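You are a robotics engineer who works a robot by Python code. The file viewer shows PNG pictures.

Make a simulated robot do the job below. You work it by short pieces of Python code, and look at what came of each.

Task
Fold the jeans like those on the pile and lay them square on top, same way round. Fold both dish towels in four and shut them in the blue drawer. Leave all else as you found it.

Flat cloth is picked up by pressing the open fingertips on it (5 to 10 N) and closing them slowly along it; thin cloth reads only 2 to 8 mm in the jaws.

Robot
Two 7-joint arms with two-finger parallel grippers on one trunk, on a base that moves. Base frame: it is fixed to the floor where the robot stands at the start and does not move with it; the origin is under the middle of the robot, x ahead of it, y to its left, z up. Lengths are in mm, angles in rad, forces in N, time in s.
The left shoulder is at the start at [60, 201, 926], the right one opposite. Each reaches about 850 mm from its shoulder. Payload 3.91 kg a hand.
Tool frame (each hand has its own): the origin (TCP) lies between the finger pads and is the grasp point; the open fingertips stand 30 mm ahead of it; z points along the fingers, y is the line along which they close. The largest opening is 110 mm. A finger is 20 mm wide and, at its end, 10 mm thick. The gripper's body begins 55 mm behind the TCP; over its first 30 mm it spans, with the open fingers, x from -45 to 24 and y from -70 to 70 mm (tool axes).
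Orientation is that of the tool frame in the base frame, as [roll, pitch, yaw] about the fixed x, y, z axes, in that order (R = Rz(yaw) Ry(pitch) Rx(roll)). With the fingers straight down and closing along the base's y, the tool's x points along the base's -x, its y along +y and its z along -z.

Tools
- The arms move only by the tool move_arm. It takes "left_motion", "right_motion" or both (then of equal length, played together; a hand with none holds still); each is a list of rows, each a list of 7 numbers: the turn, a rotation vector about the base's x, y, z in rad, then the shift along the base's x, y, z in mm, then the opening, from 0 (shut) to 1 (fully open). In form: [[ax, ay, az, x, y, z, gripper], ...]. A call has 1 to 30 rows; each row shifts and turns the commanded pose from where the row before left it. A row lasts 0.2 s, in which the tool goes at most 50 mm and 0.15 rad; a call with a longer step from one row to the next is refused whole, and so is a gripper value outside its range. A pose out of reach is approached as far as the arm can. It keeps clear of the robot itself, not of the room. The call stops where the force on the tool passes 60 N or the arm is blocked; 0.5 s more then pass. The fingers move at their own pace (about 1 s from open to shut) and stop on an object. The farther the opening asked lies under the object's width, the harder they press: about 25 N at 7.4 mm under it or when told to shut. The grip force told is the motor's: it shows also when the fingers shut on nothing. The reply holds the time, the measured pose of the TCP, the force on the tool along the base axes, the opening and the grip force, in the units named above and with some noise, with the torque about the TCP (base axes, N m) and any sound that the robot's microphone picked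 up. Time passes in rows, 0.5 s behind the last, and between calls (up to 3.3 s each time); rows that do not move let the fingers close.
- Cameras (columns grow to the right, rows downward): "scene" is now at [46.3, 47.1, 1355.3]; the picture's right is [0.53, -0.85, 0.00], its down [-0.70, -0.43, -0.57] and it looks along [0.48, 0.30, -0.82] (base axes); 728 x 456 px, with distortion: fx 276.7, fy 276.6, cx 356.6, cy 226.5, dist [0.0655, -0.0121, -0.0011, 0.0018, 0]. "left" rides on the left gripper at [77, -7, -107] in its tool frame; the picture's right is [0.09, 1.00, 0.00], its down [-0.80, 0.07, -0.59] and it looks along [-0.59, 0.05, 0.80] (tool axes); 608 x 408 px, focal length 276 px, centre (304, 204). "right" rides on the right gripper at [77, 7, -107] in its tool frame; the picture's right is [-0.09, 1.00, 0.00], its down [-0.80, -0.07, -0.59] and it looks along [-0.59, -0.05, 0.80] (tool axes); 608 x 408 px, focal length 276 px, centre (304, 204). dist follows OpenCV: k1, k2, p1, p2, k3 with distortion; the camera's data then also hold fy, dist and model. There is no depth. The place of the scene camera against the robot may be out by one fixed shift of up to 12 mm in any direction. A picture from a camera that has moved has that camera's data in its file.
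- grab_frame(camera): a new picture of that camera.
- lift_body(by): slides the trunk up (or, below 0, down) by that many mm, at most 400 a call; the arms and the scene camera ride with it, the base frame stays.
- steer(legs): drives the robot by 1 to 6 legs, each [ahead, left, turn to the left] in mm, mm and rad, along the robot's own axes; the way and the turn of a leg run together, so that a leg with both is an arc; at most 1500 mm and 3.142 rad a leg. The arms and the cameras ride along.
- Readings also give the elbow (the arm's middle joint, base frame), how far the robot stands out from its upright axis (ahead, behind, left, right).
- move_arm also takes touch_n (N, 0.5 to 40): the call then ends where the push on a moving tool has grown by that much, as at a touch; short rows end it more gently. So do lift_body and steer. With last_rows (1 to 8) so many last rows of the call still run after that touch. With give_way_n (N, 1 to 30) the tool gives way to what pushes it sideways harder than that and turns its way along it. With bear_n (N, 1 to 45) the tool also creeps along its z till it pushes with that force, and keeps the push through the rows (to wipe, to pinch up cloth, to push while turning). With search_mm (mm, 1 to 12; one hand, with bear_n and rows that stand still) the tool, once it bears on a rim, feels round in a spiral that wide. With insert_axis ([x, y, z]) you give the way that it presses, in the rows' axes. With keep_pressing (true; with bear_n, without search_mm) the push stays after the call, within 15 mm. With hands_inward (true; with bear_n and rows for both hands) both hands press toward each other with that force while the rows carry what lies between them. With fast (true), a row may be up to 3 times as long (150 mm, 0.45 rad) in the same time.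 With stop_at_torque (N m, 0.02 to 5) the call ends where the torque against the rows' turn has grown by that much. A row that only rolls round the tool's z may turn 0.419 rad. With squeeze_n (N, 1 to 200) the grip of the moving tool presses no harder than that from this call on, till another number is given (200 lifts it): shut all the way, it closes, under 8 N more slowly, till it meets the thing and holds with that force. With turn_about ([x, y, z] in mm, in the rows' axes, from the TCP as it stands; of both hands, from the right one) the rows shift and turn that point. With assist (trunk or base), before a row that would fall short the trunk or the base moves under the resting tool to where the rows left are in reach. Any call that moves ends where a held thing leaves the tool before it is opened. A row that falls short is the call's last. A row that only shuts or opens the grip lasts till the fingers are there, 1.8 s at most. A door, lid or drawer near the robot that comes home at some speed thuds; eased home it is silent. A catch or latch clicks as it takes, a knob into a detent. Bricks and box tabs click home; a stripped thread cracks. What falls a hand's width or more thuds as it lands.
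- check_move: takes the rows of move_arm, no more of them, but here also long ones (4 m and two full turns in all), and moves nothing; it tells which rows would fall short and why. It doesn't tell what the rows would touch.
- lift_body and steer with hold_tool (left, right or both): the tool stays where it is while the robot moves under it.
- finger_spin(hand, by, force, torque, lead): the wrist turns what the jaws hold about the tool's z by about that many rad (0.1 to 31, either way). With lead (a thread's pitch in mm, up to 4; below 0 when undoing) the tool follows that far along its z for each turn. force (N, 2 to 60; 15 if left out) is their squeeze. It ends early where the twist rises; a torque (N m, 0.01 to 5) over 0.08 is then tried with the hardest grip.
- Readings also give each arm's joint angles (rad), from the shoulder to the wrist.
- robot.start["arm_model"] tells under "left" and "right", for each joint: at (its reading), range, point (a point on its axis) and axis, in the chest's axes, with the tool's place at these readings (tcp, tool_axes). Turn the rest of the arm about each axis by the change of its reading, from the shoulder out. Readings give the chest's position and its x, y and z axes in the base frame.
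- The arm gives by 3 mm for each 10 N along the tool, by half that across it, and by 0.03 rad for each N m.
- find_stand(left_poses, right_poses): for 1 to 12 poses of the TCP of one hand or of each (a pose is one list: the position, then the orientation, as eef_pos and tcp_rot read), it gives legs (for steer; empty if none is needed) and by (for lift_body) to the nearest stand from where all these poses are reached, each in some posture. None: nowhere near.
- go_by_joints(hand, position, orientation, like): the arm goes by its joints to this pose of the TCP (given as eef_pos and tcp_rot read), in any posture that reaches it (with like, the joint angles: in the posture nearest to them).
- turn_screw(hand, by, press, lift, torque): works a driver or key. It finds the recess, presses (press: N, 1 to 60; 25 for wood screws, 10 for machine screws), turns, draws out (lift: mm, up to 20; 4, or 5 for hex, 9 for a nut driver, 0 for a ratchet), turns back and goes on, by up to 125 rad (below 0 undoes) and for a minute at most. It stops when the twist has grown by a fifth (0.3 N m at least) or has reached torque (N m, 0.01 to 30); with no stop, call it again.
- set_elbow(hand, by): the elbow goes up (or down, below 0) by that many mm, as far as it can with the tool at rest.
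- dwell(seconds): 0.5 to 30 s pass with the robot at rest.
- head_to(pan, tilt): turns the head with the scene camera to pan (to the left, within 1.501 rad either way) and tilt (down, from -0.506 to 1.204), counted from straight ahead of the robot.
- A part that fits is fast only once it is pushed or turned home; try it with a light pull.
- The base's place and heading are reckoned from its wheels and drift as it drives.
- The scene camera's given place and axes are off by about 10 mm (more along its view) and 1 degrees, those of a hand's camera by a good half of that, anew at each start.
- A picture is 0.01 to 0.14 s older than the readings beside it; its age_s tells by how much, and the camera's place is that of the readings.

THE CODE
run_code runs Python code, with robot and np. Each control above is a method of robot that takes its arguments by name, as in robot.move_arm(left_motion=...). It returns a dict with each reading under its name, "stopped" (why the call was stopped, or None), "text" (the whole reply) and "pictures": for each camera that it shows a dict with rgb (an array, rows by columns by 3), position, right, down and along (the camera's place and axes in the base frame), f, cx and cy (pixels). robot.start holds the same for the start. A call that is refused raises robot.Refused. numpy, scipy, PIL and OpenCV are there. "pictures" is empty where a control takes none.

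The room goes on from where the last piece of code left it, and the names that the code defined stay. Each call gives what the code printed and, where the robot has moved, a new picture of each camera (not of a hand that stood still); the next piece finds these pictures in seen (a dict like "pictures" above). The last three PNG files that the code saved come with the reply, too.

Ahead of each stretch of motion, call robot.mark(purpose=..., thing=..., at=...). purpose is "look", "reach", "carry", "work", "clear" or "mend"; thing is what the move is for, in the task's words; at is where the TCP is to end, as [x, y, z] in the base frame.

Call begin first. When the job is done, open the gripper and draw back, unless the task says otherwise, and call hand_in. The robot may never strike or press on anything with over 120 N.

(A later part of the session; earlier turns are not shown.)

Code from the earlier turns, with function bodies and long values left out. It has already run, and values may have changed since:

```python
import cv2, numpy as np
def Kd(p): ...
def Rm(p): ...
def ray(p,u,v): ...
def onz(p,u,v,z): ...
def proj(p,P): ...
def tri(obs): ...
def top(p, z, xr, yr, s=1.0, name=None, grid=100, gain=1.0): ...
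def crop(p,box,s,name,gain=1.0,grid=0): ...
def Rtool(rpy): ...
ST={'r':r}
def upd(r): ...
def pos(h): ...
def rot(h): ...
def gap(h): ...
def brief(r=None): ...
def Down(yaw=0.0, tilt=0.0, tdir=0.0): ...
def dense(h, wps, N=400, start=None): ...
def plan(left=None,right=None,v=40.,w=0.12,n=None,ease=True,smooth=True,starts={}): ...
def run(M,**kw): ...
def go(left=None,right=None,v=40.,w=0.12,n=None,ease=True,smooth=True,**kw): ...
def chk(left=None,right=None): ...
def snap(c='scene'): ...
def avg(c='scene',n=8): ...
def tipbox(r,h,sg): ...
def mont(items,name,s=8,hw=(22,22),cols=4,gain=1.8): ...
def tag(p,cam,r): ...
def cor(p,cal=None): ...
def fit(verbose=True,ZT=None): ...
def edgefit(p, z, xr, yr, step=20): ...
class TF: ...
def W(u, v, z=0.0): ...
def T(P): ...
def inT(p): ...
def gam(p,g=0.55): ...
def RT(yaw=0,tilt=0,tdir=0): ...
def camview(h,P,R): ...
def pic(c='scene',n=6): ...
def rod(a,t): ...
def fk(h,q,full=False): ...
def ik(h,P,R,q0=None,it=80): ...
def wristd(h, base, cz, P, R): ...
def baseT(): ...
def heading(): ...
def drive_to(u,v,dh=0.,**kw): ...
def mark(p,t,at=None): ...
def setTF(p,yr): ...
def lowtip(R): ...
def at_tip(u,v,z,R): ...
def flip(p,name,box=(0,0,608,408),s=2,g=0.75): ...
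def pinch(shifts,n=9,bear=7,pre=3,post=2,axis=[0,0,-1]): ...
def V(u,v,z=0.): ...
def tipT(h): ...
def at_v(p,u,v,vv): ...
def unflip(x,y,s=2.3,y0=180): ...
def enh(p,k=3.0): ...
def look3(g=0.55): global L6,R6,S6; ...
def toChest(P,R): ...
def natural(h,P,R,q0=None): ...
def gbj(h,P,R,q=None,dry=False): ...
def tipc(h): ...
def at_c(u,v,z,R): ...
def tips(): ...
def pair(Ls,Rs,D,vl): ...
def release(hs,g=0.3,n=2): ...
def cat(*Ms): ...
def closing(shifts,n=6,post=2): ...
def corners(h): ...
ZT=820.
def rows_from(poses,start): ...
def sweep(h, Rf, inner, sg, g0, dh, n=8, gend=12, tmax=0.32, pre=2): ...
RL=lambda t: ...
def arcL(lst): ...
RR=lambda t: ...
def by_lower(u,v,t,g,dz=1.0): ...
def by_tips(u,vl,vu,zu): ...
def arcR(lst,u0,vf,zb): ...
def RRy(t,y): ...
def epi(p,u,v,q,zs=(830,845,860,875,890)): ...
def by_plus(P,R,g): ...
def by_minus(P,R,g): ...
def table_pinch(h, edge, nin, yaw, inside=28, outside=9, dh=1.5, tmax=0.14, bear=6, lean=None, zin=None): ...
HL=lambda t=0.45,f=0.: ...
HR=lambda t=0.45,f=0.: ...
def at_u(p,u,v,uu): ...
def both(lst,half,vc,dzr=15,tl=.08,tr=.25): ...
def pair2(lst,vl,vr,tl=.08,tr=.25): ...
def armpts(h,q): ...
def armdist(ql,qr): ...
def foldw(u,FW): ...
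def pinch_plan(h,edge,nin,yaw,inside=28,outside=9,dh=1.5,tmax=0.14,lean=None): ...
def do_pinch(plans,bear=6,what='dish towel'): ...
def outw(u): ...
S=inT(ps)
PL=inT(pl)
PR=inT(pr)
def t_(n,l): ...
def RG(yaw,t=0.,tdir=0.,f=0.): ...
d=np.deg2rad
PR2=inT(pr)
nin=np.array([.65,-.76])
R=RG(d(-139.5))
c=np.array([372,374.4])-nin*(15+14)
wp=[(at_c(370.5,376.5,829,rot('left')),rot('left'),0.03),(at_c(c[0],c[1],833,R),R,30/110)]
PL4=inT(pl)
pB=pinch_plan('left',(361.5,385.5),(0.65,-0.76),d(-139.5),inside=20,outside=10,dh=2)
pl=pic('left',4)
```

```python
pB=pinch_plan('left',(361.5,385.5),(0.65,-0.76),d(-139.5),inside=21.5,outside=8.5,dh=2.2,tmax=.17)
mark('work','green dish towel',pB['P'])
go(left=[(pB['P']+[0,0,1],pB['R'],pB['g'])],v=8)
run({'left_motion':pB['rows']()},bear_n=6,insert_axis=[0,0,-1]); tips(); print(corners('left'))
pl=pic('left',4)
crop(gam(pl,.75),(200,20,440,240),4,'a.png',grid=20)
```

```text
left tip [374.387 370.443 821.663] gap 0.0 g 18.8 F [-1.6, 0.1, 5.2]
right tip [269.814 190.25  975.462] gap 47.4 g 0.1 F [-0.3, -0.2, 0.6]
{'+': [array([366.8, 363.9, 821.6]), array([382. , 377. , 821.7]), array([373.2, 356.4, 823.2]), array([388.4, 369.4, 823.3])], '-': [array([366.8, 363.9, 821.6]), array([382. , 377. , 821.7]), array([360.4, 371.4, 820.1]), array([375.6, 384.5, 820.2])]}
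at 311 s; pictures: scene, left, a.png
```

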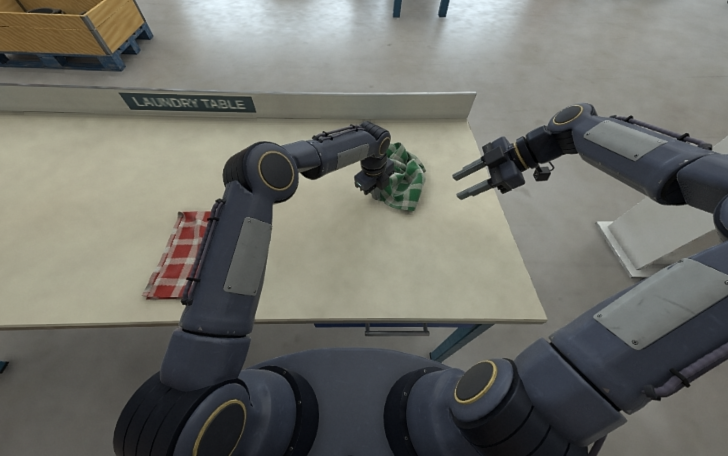

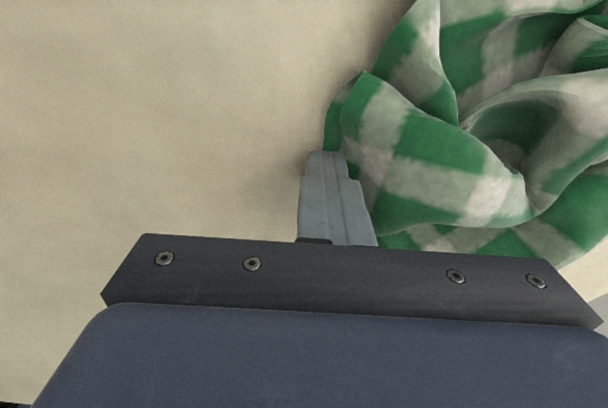

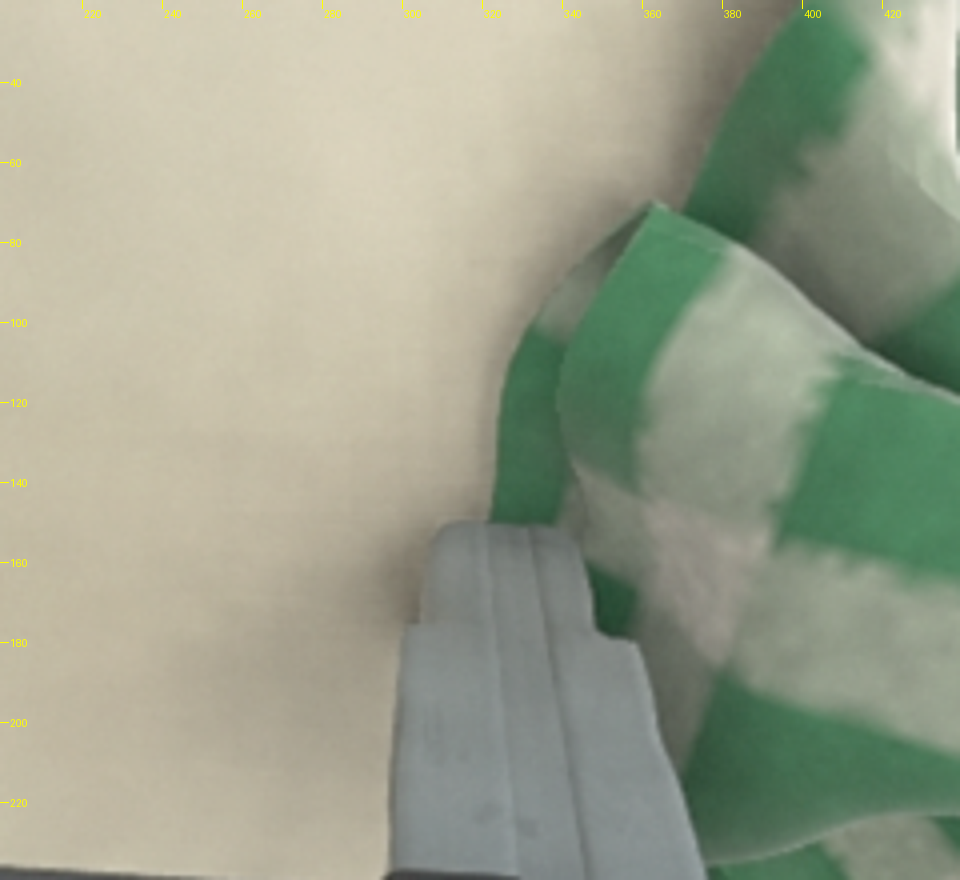

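```python
R=RG(d(-139.5)); c0=tipc('left').copy(); dv=np.array([-.8,.6])
mark('mend','green dish towel',at_c(c0[0]+dv[0]*46,c0[1]+dv[1]*46,822,R))
poses=[(at_c(c0[0]+dv[0]*s,c0[1]+dv[1]*s,c0[2],R),R,0.) for s in (0,0,3,9,17,25,33,40,44,46)]
Rm=[RG(d(-139.5),.07,np.arctan2(nin[1],nin[0]))]
poses[0]=(at_c(c0[0],c0[1],c0[2],Rm[0]),Rm[0],0.)
run({'left_motion':rows_from(poses,(pos('left'),rot('left')))},bear_n=3,insert_axis=[0,0,-1]); tips()
c1=tipc('left').copy()
go(left=[(at_c(c1[0],c1[1],836,R),R,0.05),(at_c(c1[0]+3,c1[1]-3,846,R),R,37/110)],v=10); print(corners('left'))
pl=pic('left',4)
crop(gam(pl,.75),(200,20,480,250),3.6,'a.png',grid=20)
top(inT(gam(pl,.75)),823,(280,460),(300,480),4.5,'b.png',20)
```

```text
left tip [337.514 397.517 822.101] gap 0.0 g 18.4 F [-0.2, -0.7, 2.0]
right tip [270.014 190.26  975.362] gap 47.4 g 0.0 F [-0.3, -0.1, 0.7]
{'+': [array([344.7, 374.7, 844.6]), array([359.9, 387.7, 844.6]), array([351.2, 367.1, 844.5]), array([366.4, 380.1, 844.6])], '-': [array([320.6, 402.8, 844.8]), array([335.8, 415.8, 844.8]), array([314.1, 410.4, 844.8]), array([329.3, 423.4, 844.9])]}
Traceback (most recent call last):
  File "code109", line 11, in <module>
    top(inT(gam(pl,.75)),823,(280,460),(300,480),4.5,'b.png',20)
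        ~~~^^^^^^^^^^^^^
  File "code10", line 28, in inT
    p=cor(p) if 'raw' not in p else p
      ~~~^^^
  File "code9", line 10, in cor
    c=cal[p['cam']]; R=Rm(p); q=dict(p)
                       ~~^^^
TypeError: 'list' object is not callable
at 314 s; pictures: scene, left, a.png
```

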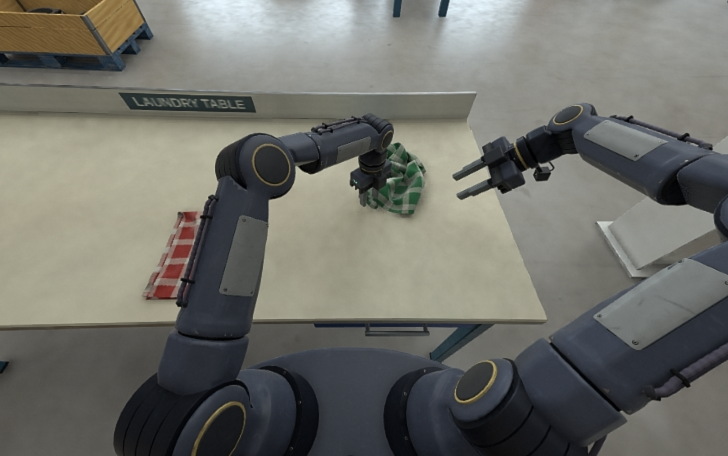

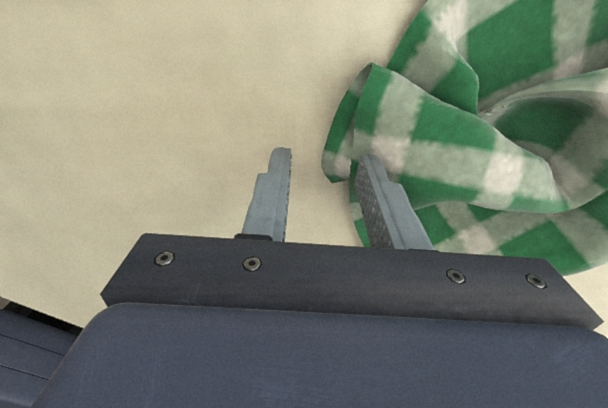

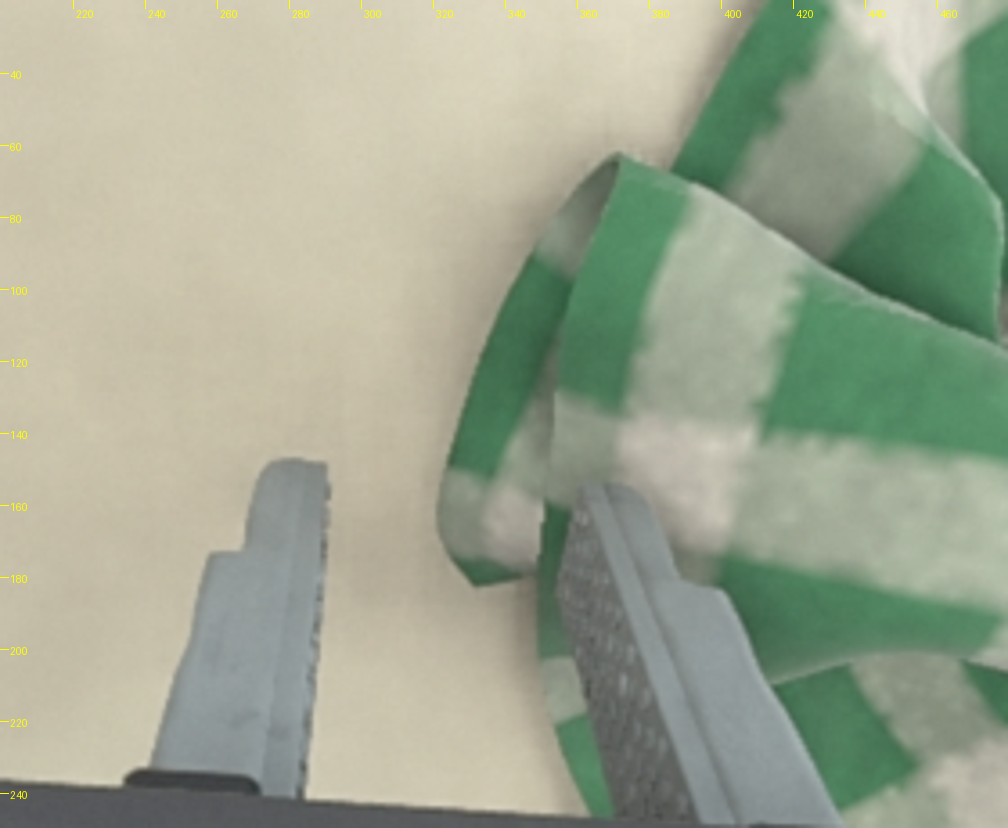

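```python
def Rm(p): return np.array([p['right'],p['down'],p['along']],float).T
t_('B check',[(S,375,202),(PL,211,172.3),(PR,430,198.7),(PR2,301,177)])
PL5=inT(pl)
for n,(x,y,z) in dict(tip=(331,182,820),e1=(321,166,823),e2=(323,150,825),e3=(334,117,825),Ae1=(353,129,840),Ae2=(350,160,838),Ae3=(348,200,830)).items(): print(n,onz(PL5,x,y,z).round(1),onz(PL5,x,y,z+5).round(1))
top(inT(gam(pl,.75)),825,(280,460),(300,480),4.5,'b.png',20)
```

```text
B check (array([352.023, 374.399, 819.541]), [0.29023628036878946, 0.7989155345169433, 0.36721334385858073, 0.8502572473315986])
tip [325.7 370.3 820. ] [327.5 372.9 825. ]
e1 [330.2 385.7 823. ] [331.8 387.9 828. ]
e2 [339.3 394.1 825. ] [340.7 396.  830. ]
e3 [357.8 405.1 825. ] [358.6 406.6 830. ]
Ae1 [363.3 397.7 840. ] [364.  399.7 845. ]
Ae2 [350.  383.3 838. ] [351.2 385.7 843. ]
Ae3 [328.1 356.4 830. ] [329.9 359.6 835. ]
at 314 s; pictures: b.png
```

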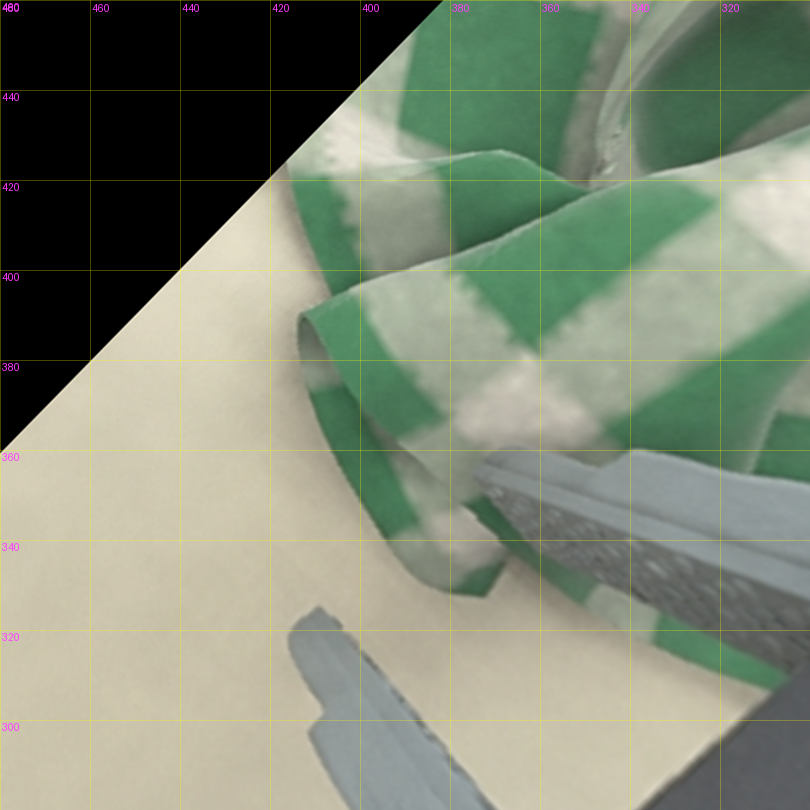

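```python
inner=np.array([345.7,379.7]); edge=inner-nin*16
pB=pinch_plan('left',edge,nin,d(-139.5),inside=16,outside=15,dh=3.3)
mark('mend','green dish towel',pB['P'])
F0=np.array(ST['r']['left_ft_force']); print({k:v for k,v in ST['r'].items() if 'left' in k and ('torque' in k or 'ft' in k)})
go(left=[(pB['P']+[0,0,14],pB['R'],pB['g']),(pB['P']+[0,0,.5],pB['R'],pB['g'])],v=12)
run({'left_motion':[[0,0,0,0,0,0,pB['g']]]*3},bear_n=6,insert_axis=[0,0,-1]); print(corners('left')); print({k:v for k,v in ST['r'].items() if 'left' in k and ('torque' in k or 'ft' in k)})
pl=pic('left',4)
crop(gam(pl,.75),(200,20,480,250),3.6,'a.png',grid=20)
```

```text
{'left_eef_pos': [782.7, 398.7, 874.7], 'left_tcp_rot': [-3.136, -0.002, 0.661], 'left_ft_force': [-0.7, -0.1, -0.7], 'left_ft_torque': [0.02, -0.1, -0.01], 'left_finger_gap': 37.0, 'left_grasp_force': 0.0, 'left_joint angles': [-0.302, 1.253, 0.318, 0.883, -0.658, 1.264, -1.712], 'left_elbow': [566.0, 605.0, 1177.0], "left joints allow a turn about the tool's z of": [1.396, -5.236], 'trunk travel left (down, up)': [-489.0, 101.0]}
{'+': [array([338.4, 372.4, 824.3]), array([353.5, 385.4, 824.2]), array([344.9, 364.8, 825.1]), array([360. , 377.8, 825.1])], '-': [array([318.3, 395.7, 821.6]), array([333.5, 408.8, 821.6]), array([311.8, 403.3, 820.8]), array([327. , 416.3, 820.7])]}
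{'left_eef_pos': [776.6, 396.5, 852.8], 'left_tcp_rot': [3.056, 0.003, 0.662], 'left_ft_force': [-1.3, 0.2, 5.1], 'left_mean force': [-1.1, 0.19, 4.01], 'left_ft_torque': [-0.04, -0.19, 0.0], 'left_finger_gap': 30.9, 'left_grasp_force': 0.0, 'left_joint angles': [-0.264, 1.223, 0.319, 1.025, -0.674, 1.079, -1.67], 'left_elbow': [567.0, 621.0, 1181.0], "left joints allow a turn about the tool's z of": [1.396, -5.236], 'trunk travel left (down, up)': [-489.0, 101.0]}
at 316 s; pictures: scene, left, a.png
```

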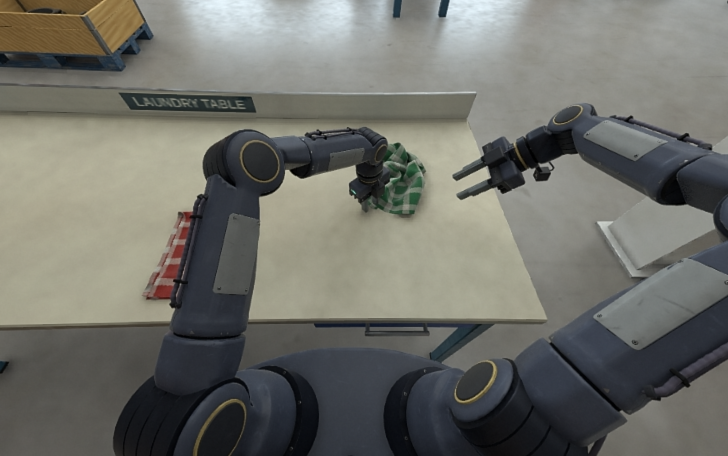

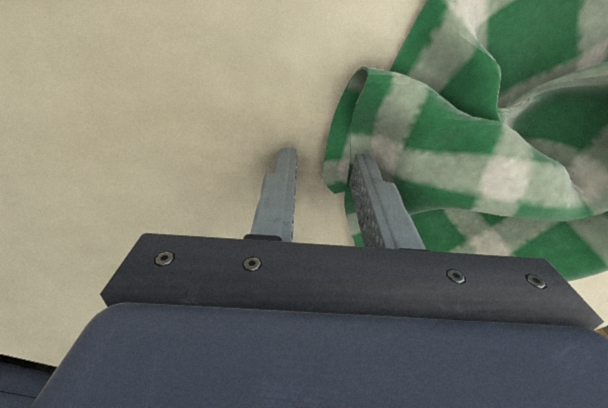

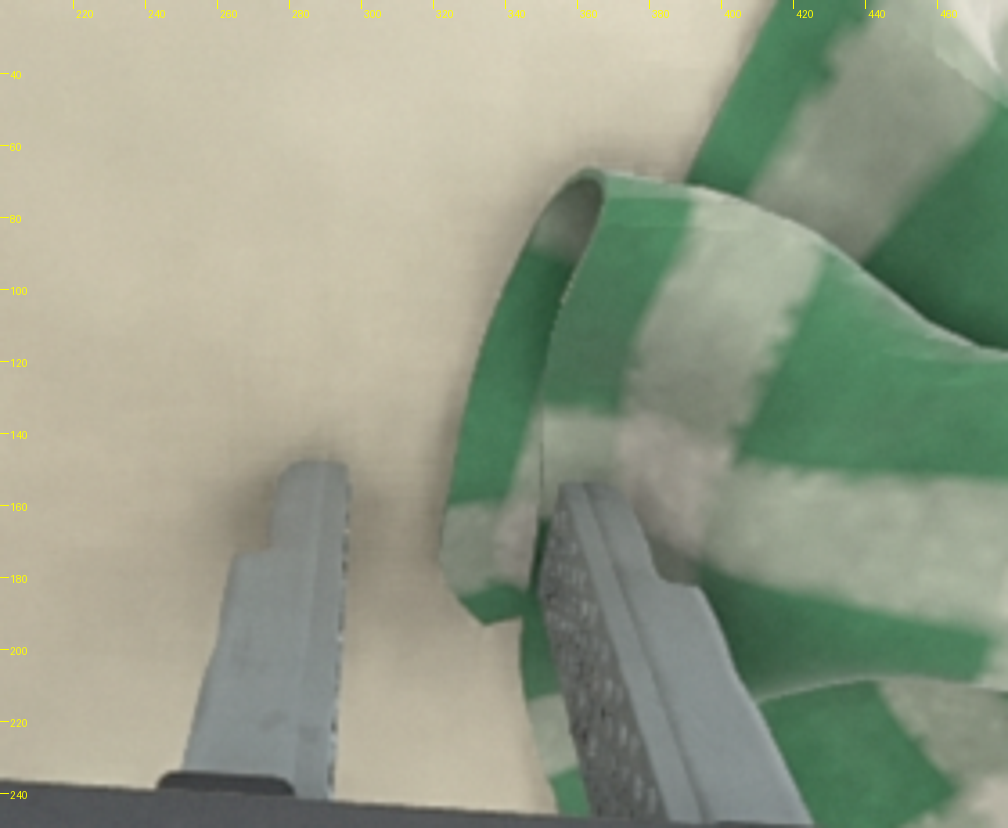

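```python
pB=pinch_plan('left',edge,nin,d(-139.5),inside=16,outside=15,dh=4.0)
mark('work','green dish towel',pB['P'])
rows=pB['rows']()
# keep the present height of the pinning finger
rows[0][5]+= (824.2-(ZT+4.0))
run({'left_motion':rows[1:2]*0+rows},bear_n=6,insert_axis=[0,0,-1]); tips(); print(corners('left'))
pl=pic('left',4)
crop(gam(pl,.75),(200,20,480,250),3.6,'a.png',grid=20)
```

```text
left tip [343.625 383.782 823.792] gap 0.0 g 19.7 F [-0.2, -0.5, 1.1]
right tip [270.014 190.26  975.462] gap 47.4 g 0.0 F [-0.3, 0.0, 0.4]
{'+': [array([336. , 377.3, 823.7]), array([351.2, 390.3, 823.8]), array([342.4, 369.8, 825.1]), array([357.7, 382.7, 825.2])], '-': [array([336. , 377.3, 823.7]), array([351.2, 390.3, 823.8]), array([329.6, 384.9, 822.4]), array([344.8, 397.8, 822.5])]}
at 318 s; pictures: scene, left, a.png
```

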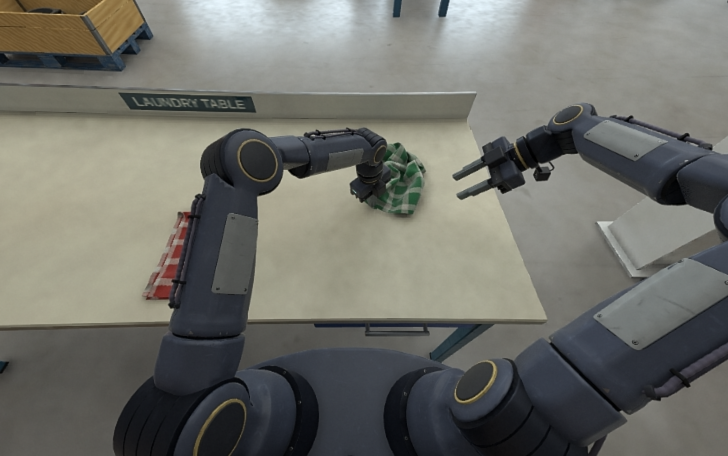

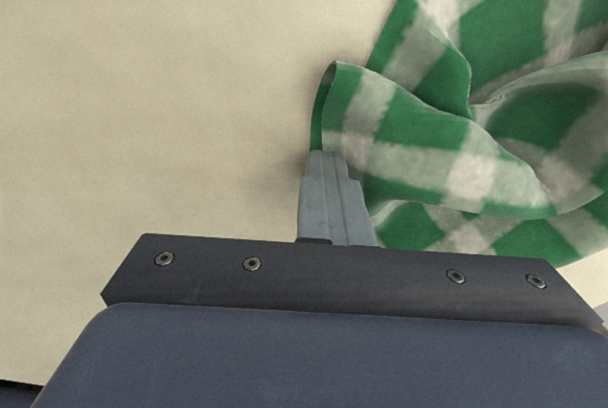

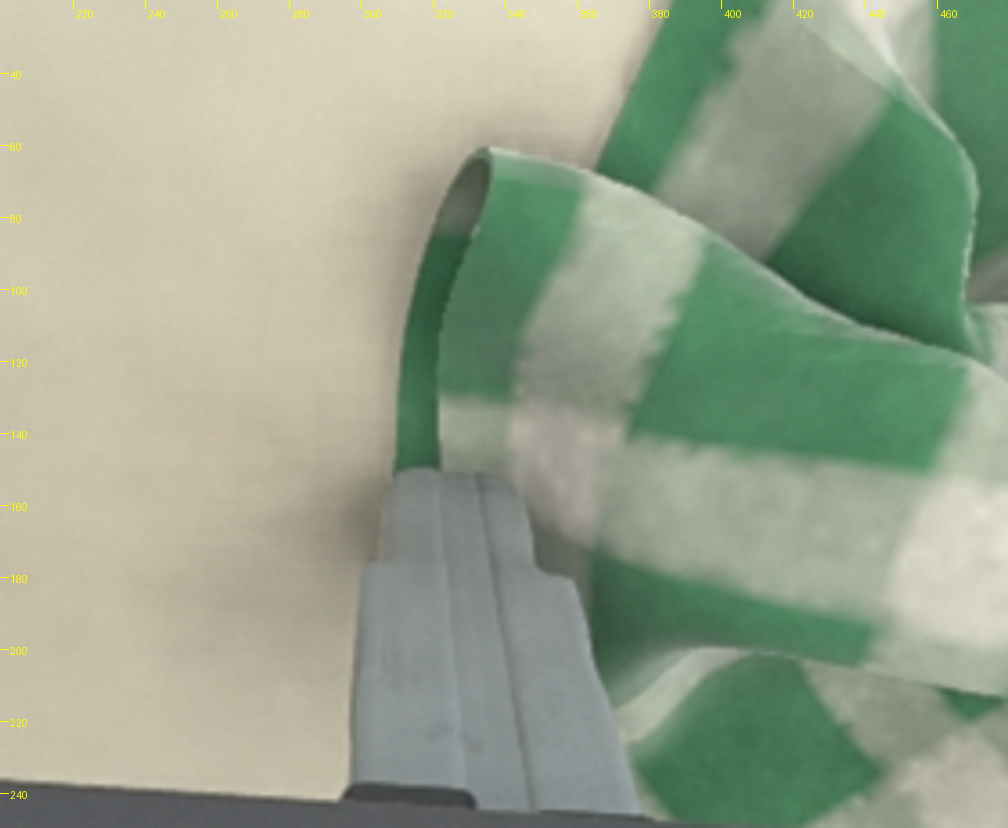

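```python
pr=pic('right',6); ps=pic('scene',6); pl=pic('left',4)
flip(pr,'a.png',(320,260,608,408),4,.7)
crop(gam(ps,.8),(350,130,440,225),10,'b.png',grid=10)
crop(gam(pl,.75),(300,0,608,300),3.3,'c.png',grid=20)
```

```text
at 318 s; pictures: a.png, b.png, c.png
```

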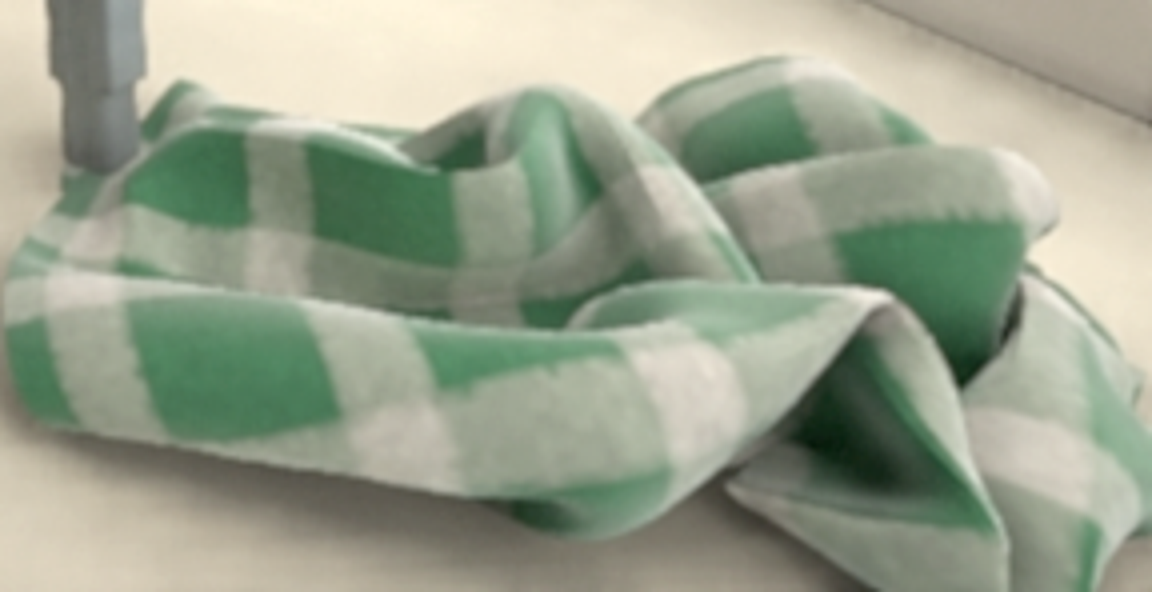

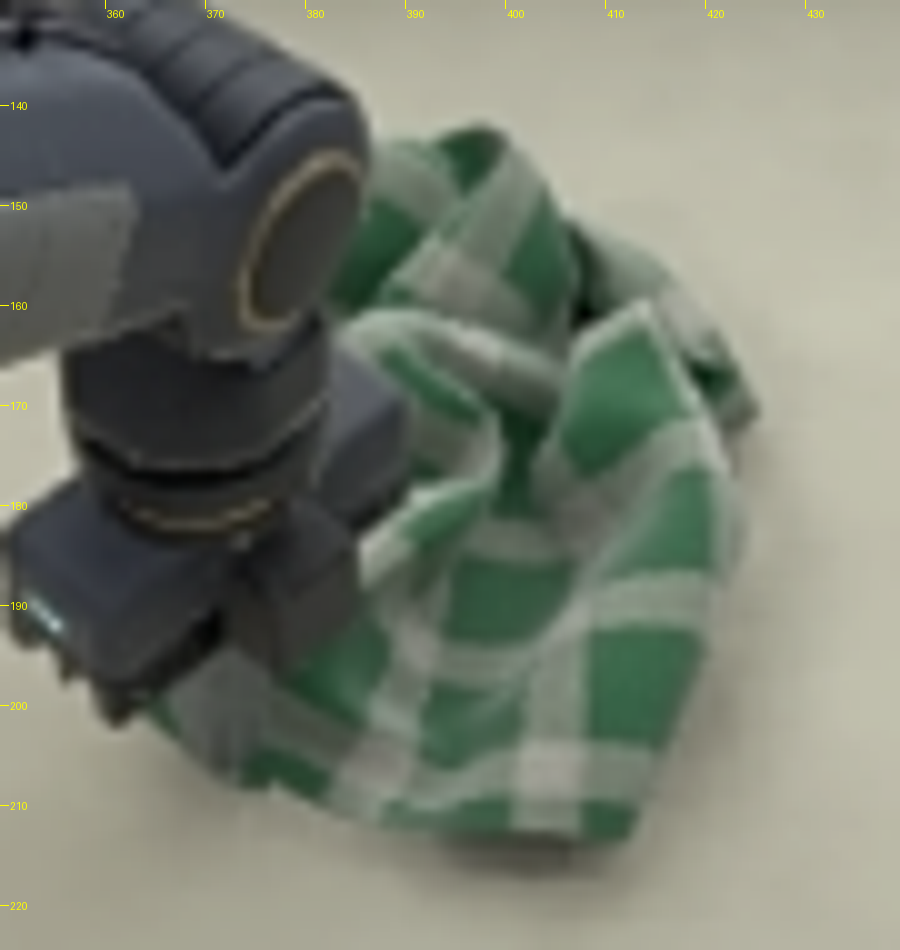

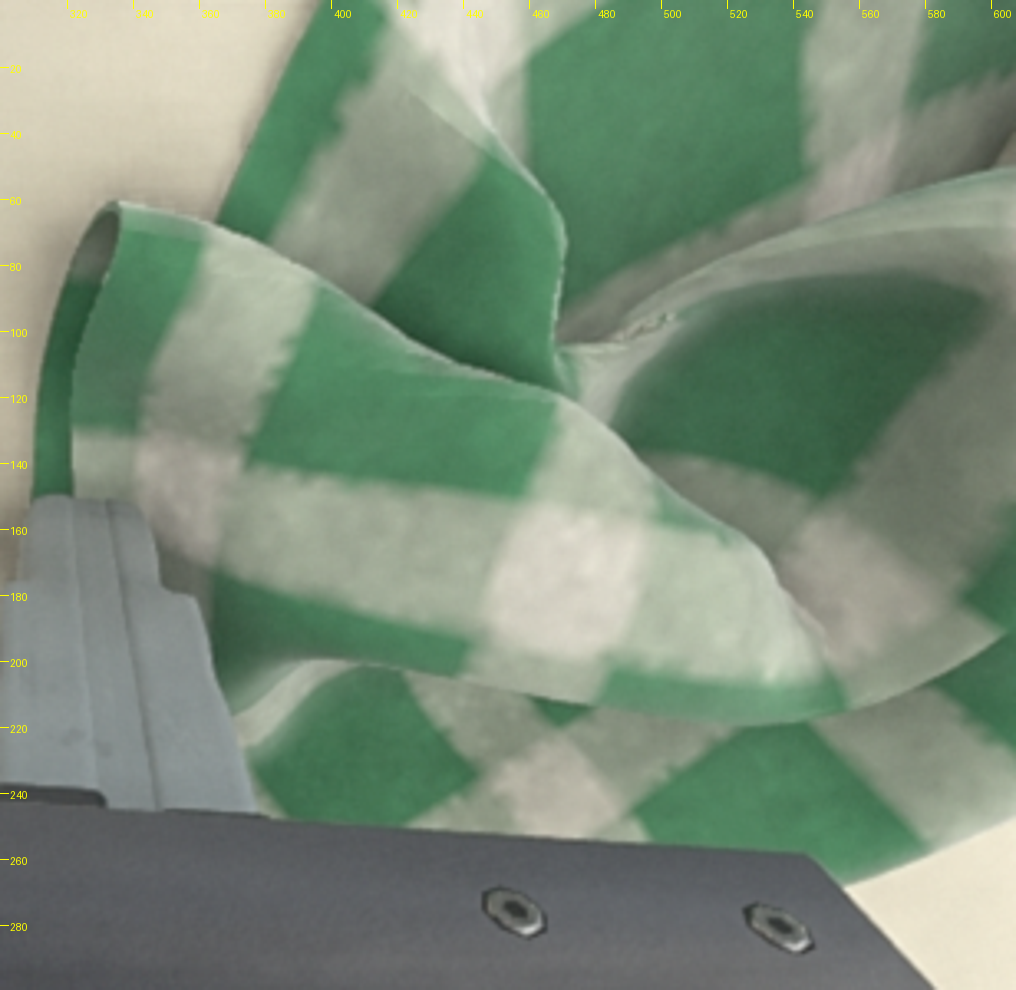

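```python
nin=np.array([.82,-.57])
pE=pinch_plan('left',(316,343),nin,d(-125),inside=28,outside=12,dh=2.5)
c=tipc('left')
wp=[(at_c(c[0]-2,c[1]+2,842,rot('left')),rot('left'),.08),(pE['P']+[0,0,42],pE['R'],pE['g'])]
chk(wp)
mark('mend','green dish towel',wp[-1][0])
go(left=wp,v=18); print(corners('left'))
pl=pic('left',4); ps=pic('scene',4); pr=pic('right',4)
crop(gam(pl,.75),(200,20,520,250),3.2,'a.png',grid=20)
top(inT(gam(pl,.75)),828,(260,440),(260,440),4.5,'b.png',20)
flip(pr,'c.png',(290,260,578,408),4,.7)
```

```text
every row is in reach
{'+': [array([332.5, 319.1, 863.6]), array([344. , 335.5, 863.5]), array([340.7, 313.3, 864.1]), array([352.2, 329.7, 864. ])], '-': [array([300. , 341.9, 861.7]), array([311.5, 358.3, 861.6]), array([291.8, 347.6, 861.3]), array([303.3, 364. , 861.2])]}
at 320 s; pictures: scene, left, a.png, b.png, c.png
```

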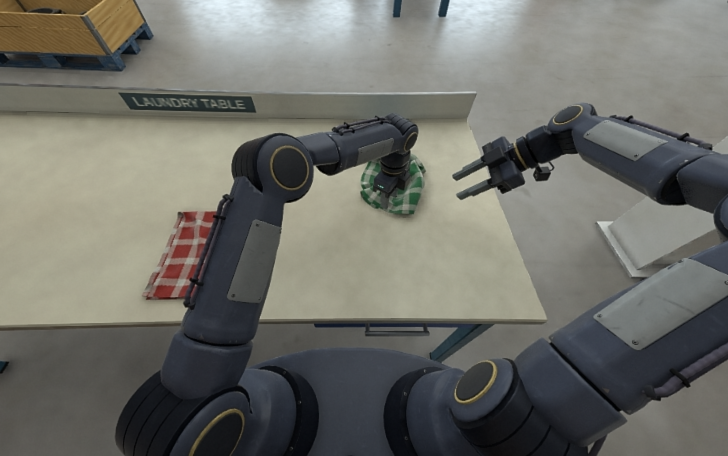

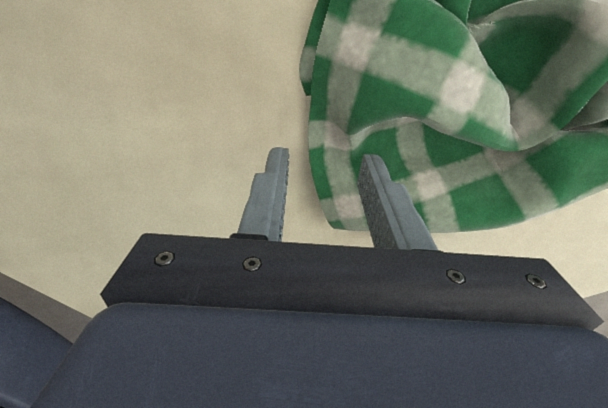

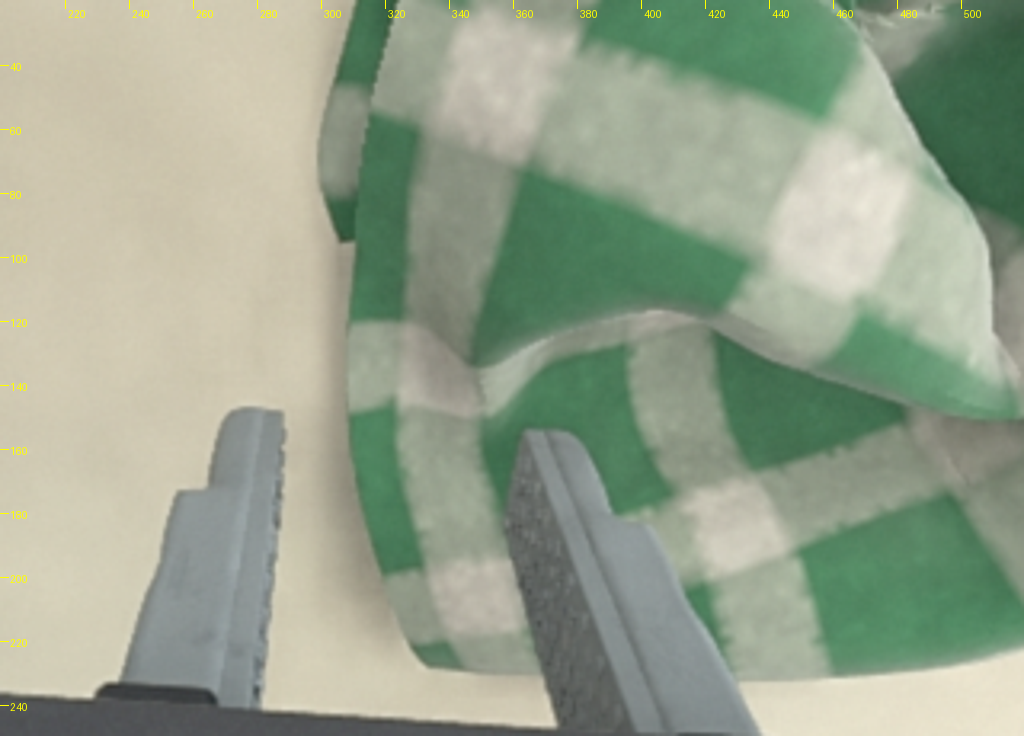

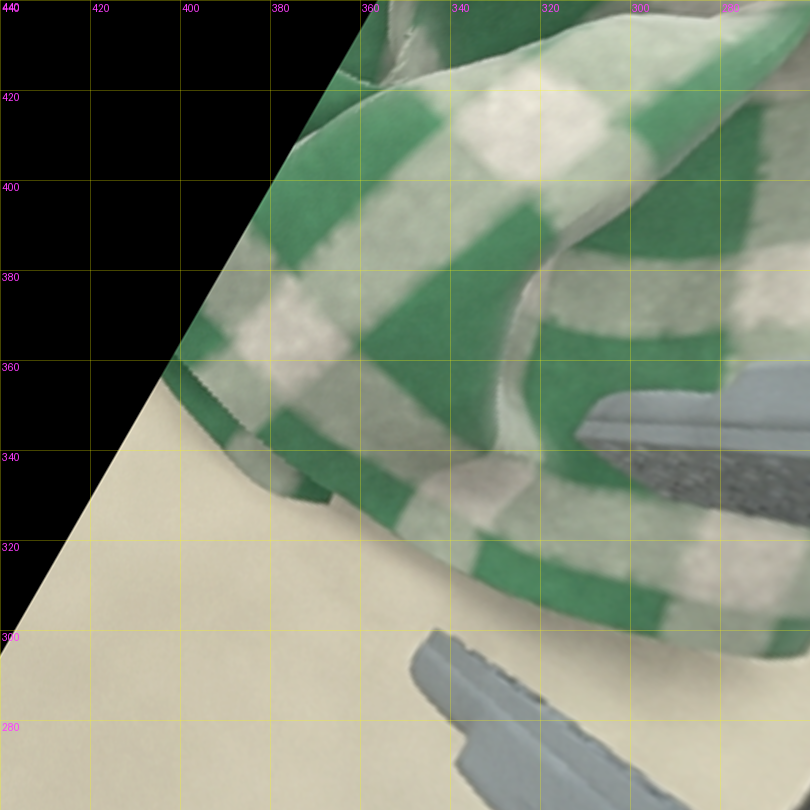

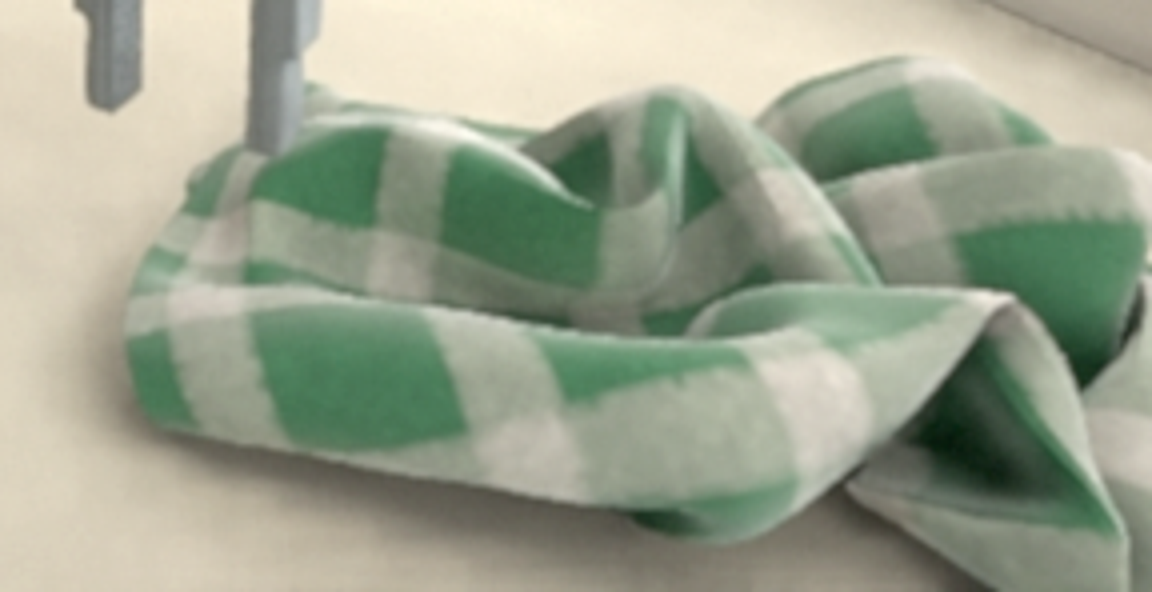

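```python
nin=np.array([.93,-.37])
pE=pinch_plan('left',(311,329),nin,d(-112),inside=31,outside=13,dh=3.0)
chk([(pE['P']+[0,0,14],pE['R'],pE['g']),(pE['P'],pE['R'],pE['g'])])
mark('reach','green dish towel',pE['P'])
go(left=[(pE['P']+[0,0,24],pE['R'],pE['g']),(pE['P']+[0,0,2],pE['R'],pE['g'])],v=14)
mark('work','green dish towel',pE['P'])
run({'left_motion':pE['rows']()},bear_n=6,insert_axis=[0,0,-1]); tips(); print(corners('left'))
pl=pic('left',4)
crop(gam(pl,.75),(200,20,480,250),3.6,'a.png',grid=20)
```

```text
every row is in reach
left tip [336.835 319.024 821.171] gap 1.9 g 18.8 F [-5.3, 2.4, 5.3]
right tip [269.809 190.35  975.462] gap 47.4 g 0.2 F [0.0, 0.2, 0.8]
{'+': [array([334. , 309.4, 821.3]), array([341.5, 327.9, 821.3]), array([343.1, 305.7, 822.6]), array([350.6, 324.2, 822.6])], '-': [array([332.2, 310.1, 821. ]), array([339.7, 328.6, 821. ]), array([323. , 313.8, 819.7]), array([330.5, 332.4, 819.7])]}
at 323 s; pictures: scene, left, a.png
```

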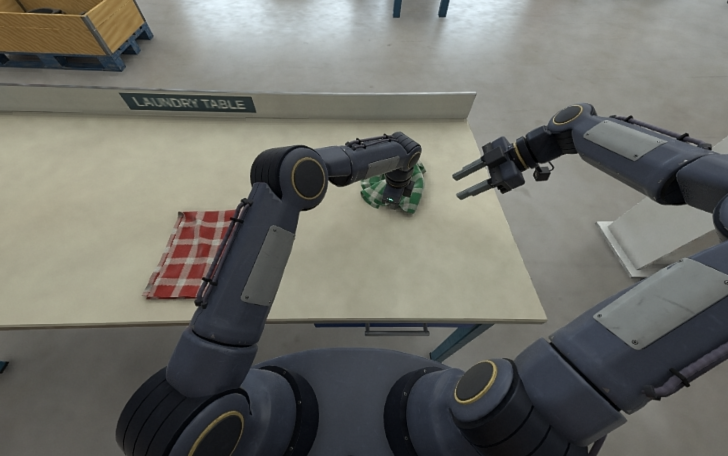

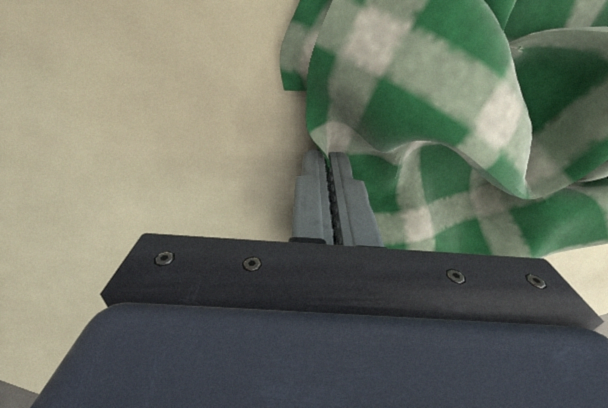

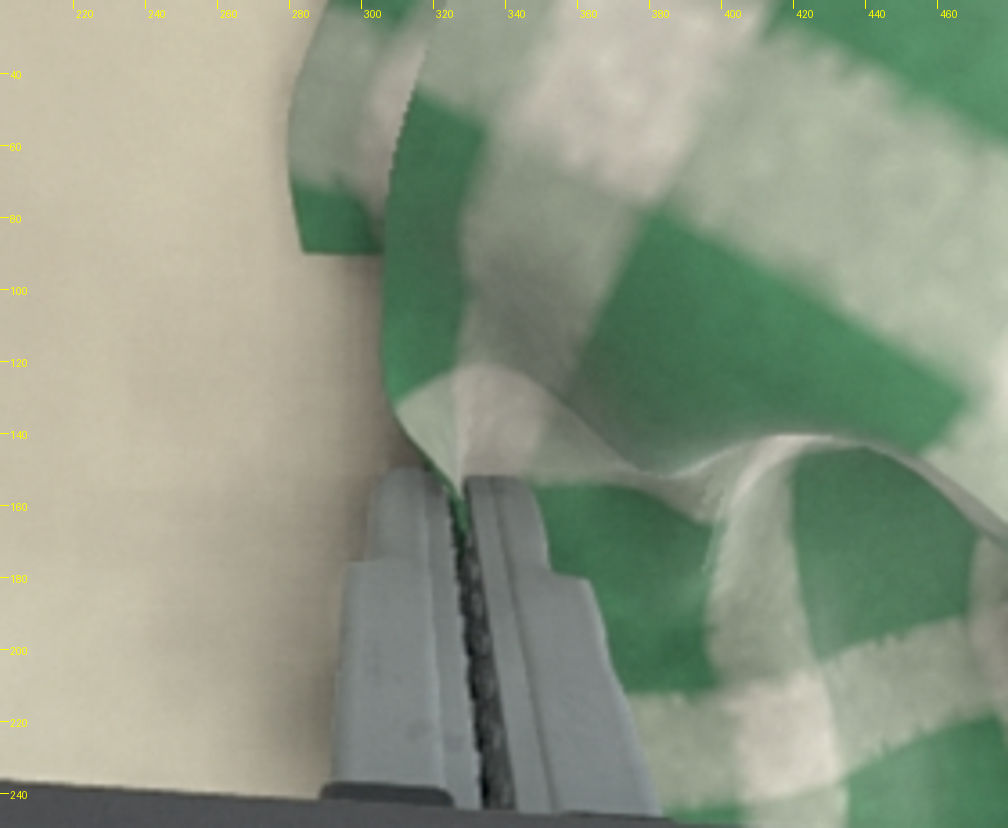

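```python
mark('carry','green dish towel',pos('left')+[0,0,100])
upd(robot.lift_body(by=100)); tips()
a=HL(.08,.2); b_=HL(.08,.45)
Lw=[(at_c(300,380,1100,a),a,0),(at_c(215,470,1310,b_),b_,0)]
chk(Lw)
```

```text
left tip [338.667 319.041 918.092] gap 1.9 g 19.4 F [-0.6, -0.3, -0.7]
right tip [ 269.719  189.742 1074.656] gap 47.4 g 0.2 F [-0.3, 0.1, 0.2]
every row is in reach
at 325 s; pictures: scene, right, left
```

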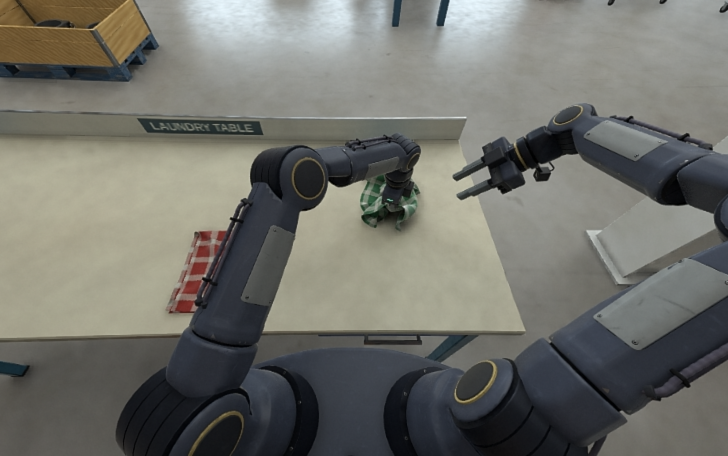

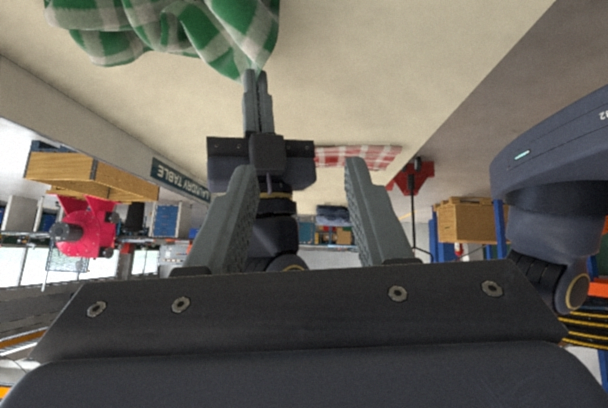

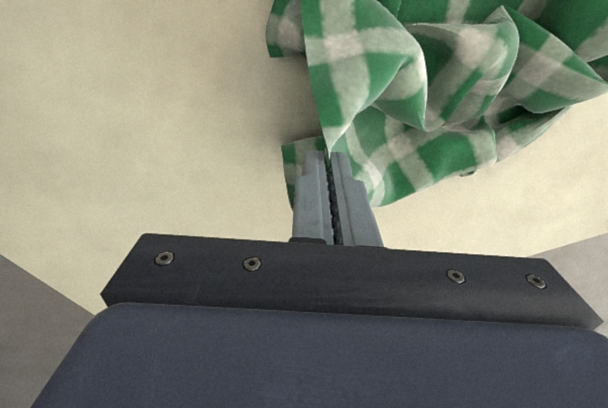

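```python
pl=pic('left',5); ps=pic('scene',6); pr=pic('right',4)
crop(gam(pl,.75),(230,0,520,230),3.6,'a.png',grid=20)
crop(gam(ps,.8),(345,165,435,240),11,'b.png',grid=10)
flip(pr,'c.png',(300,310,588,408),4,.7)
```

```text
at 325 s; pictures: a.png, b.png, c.png
```

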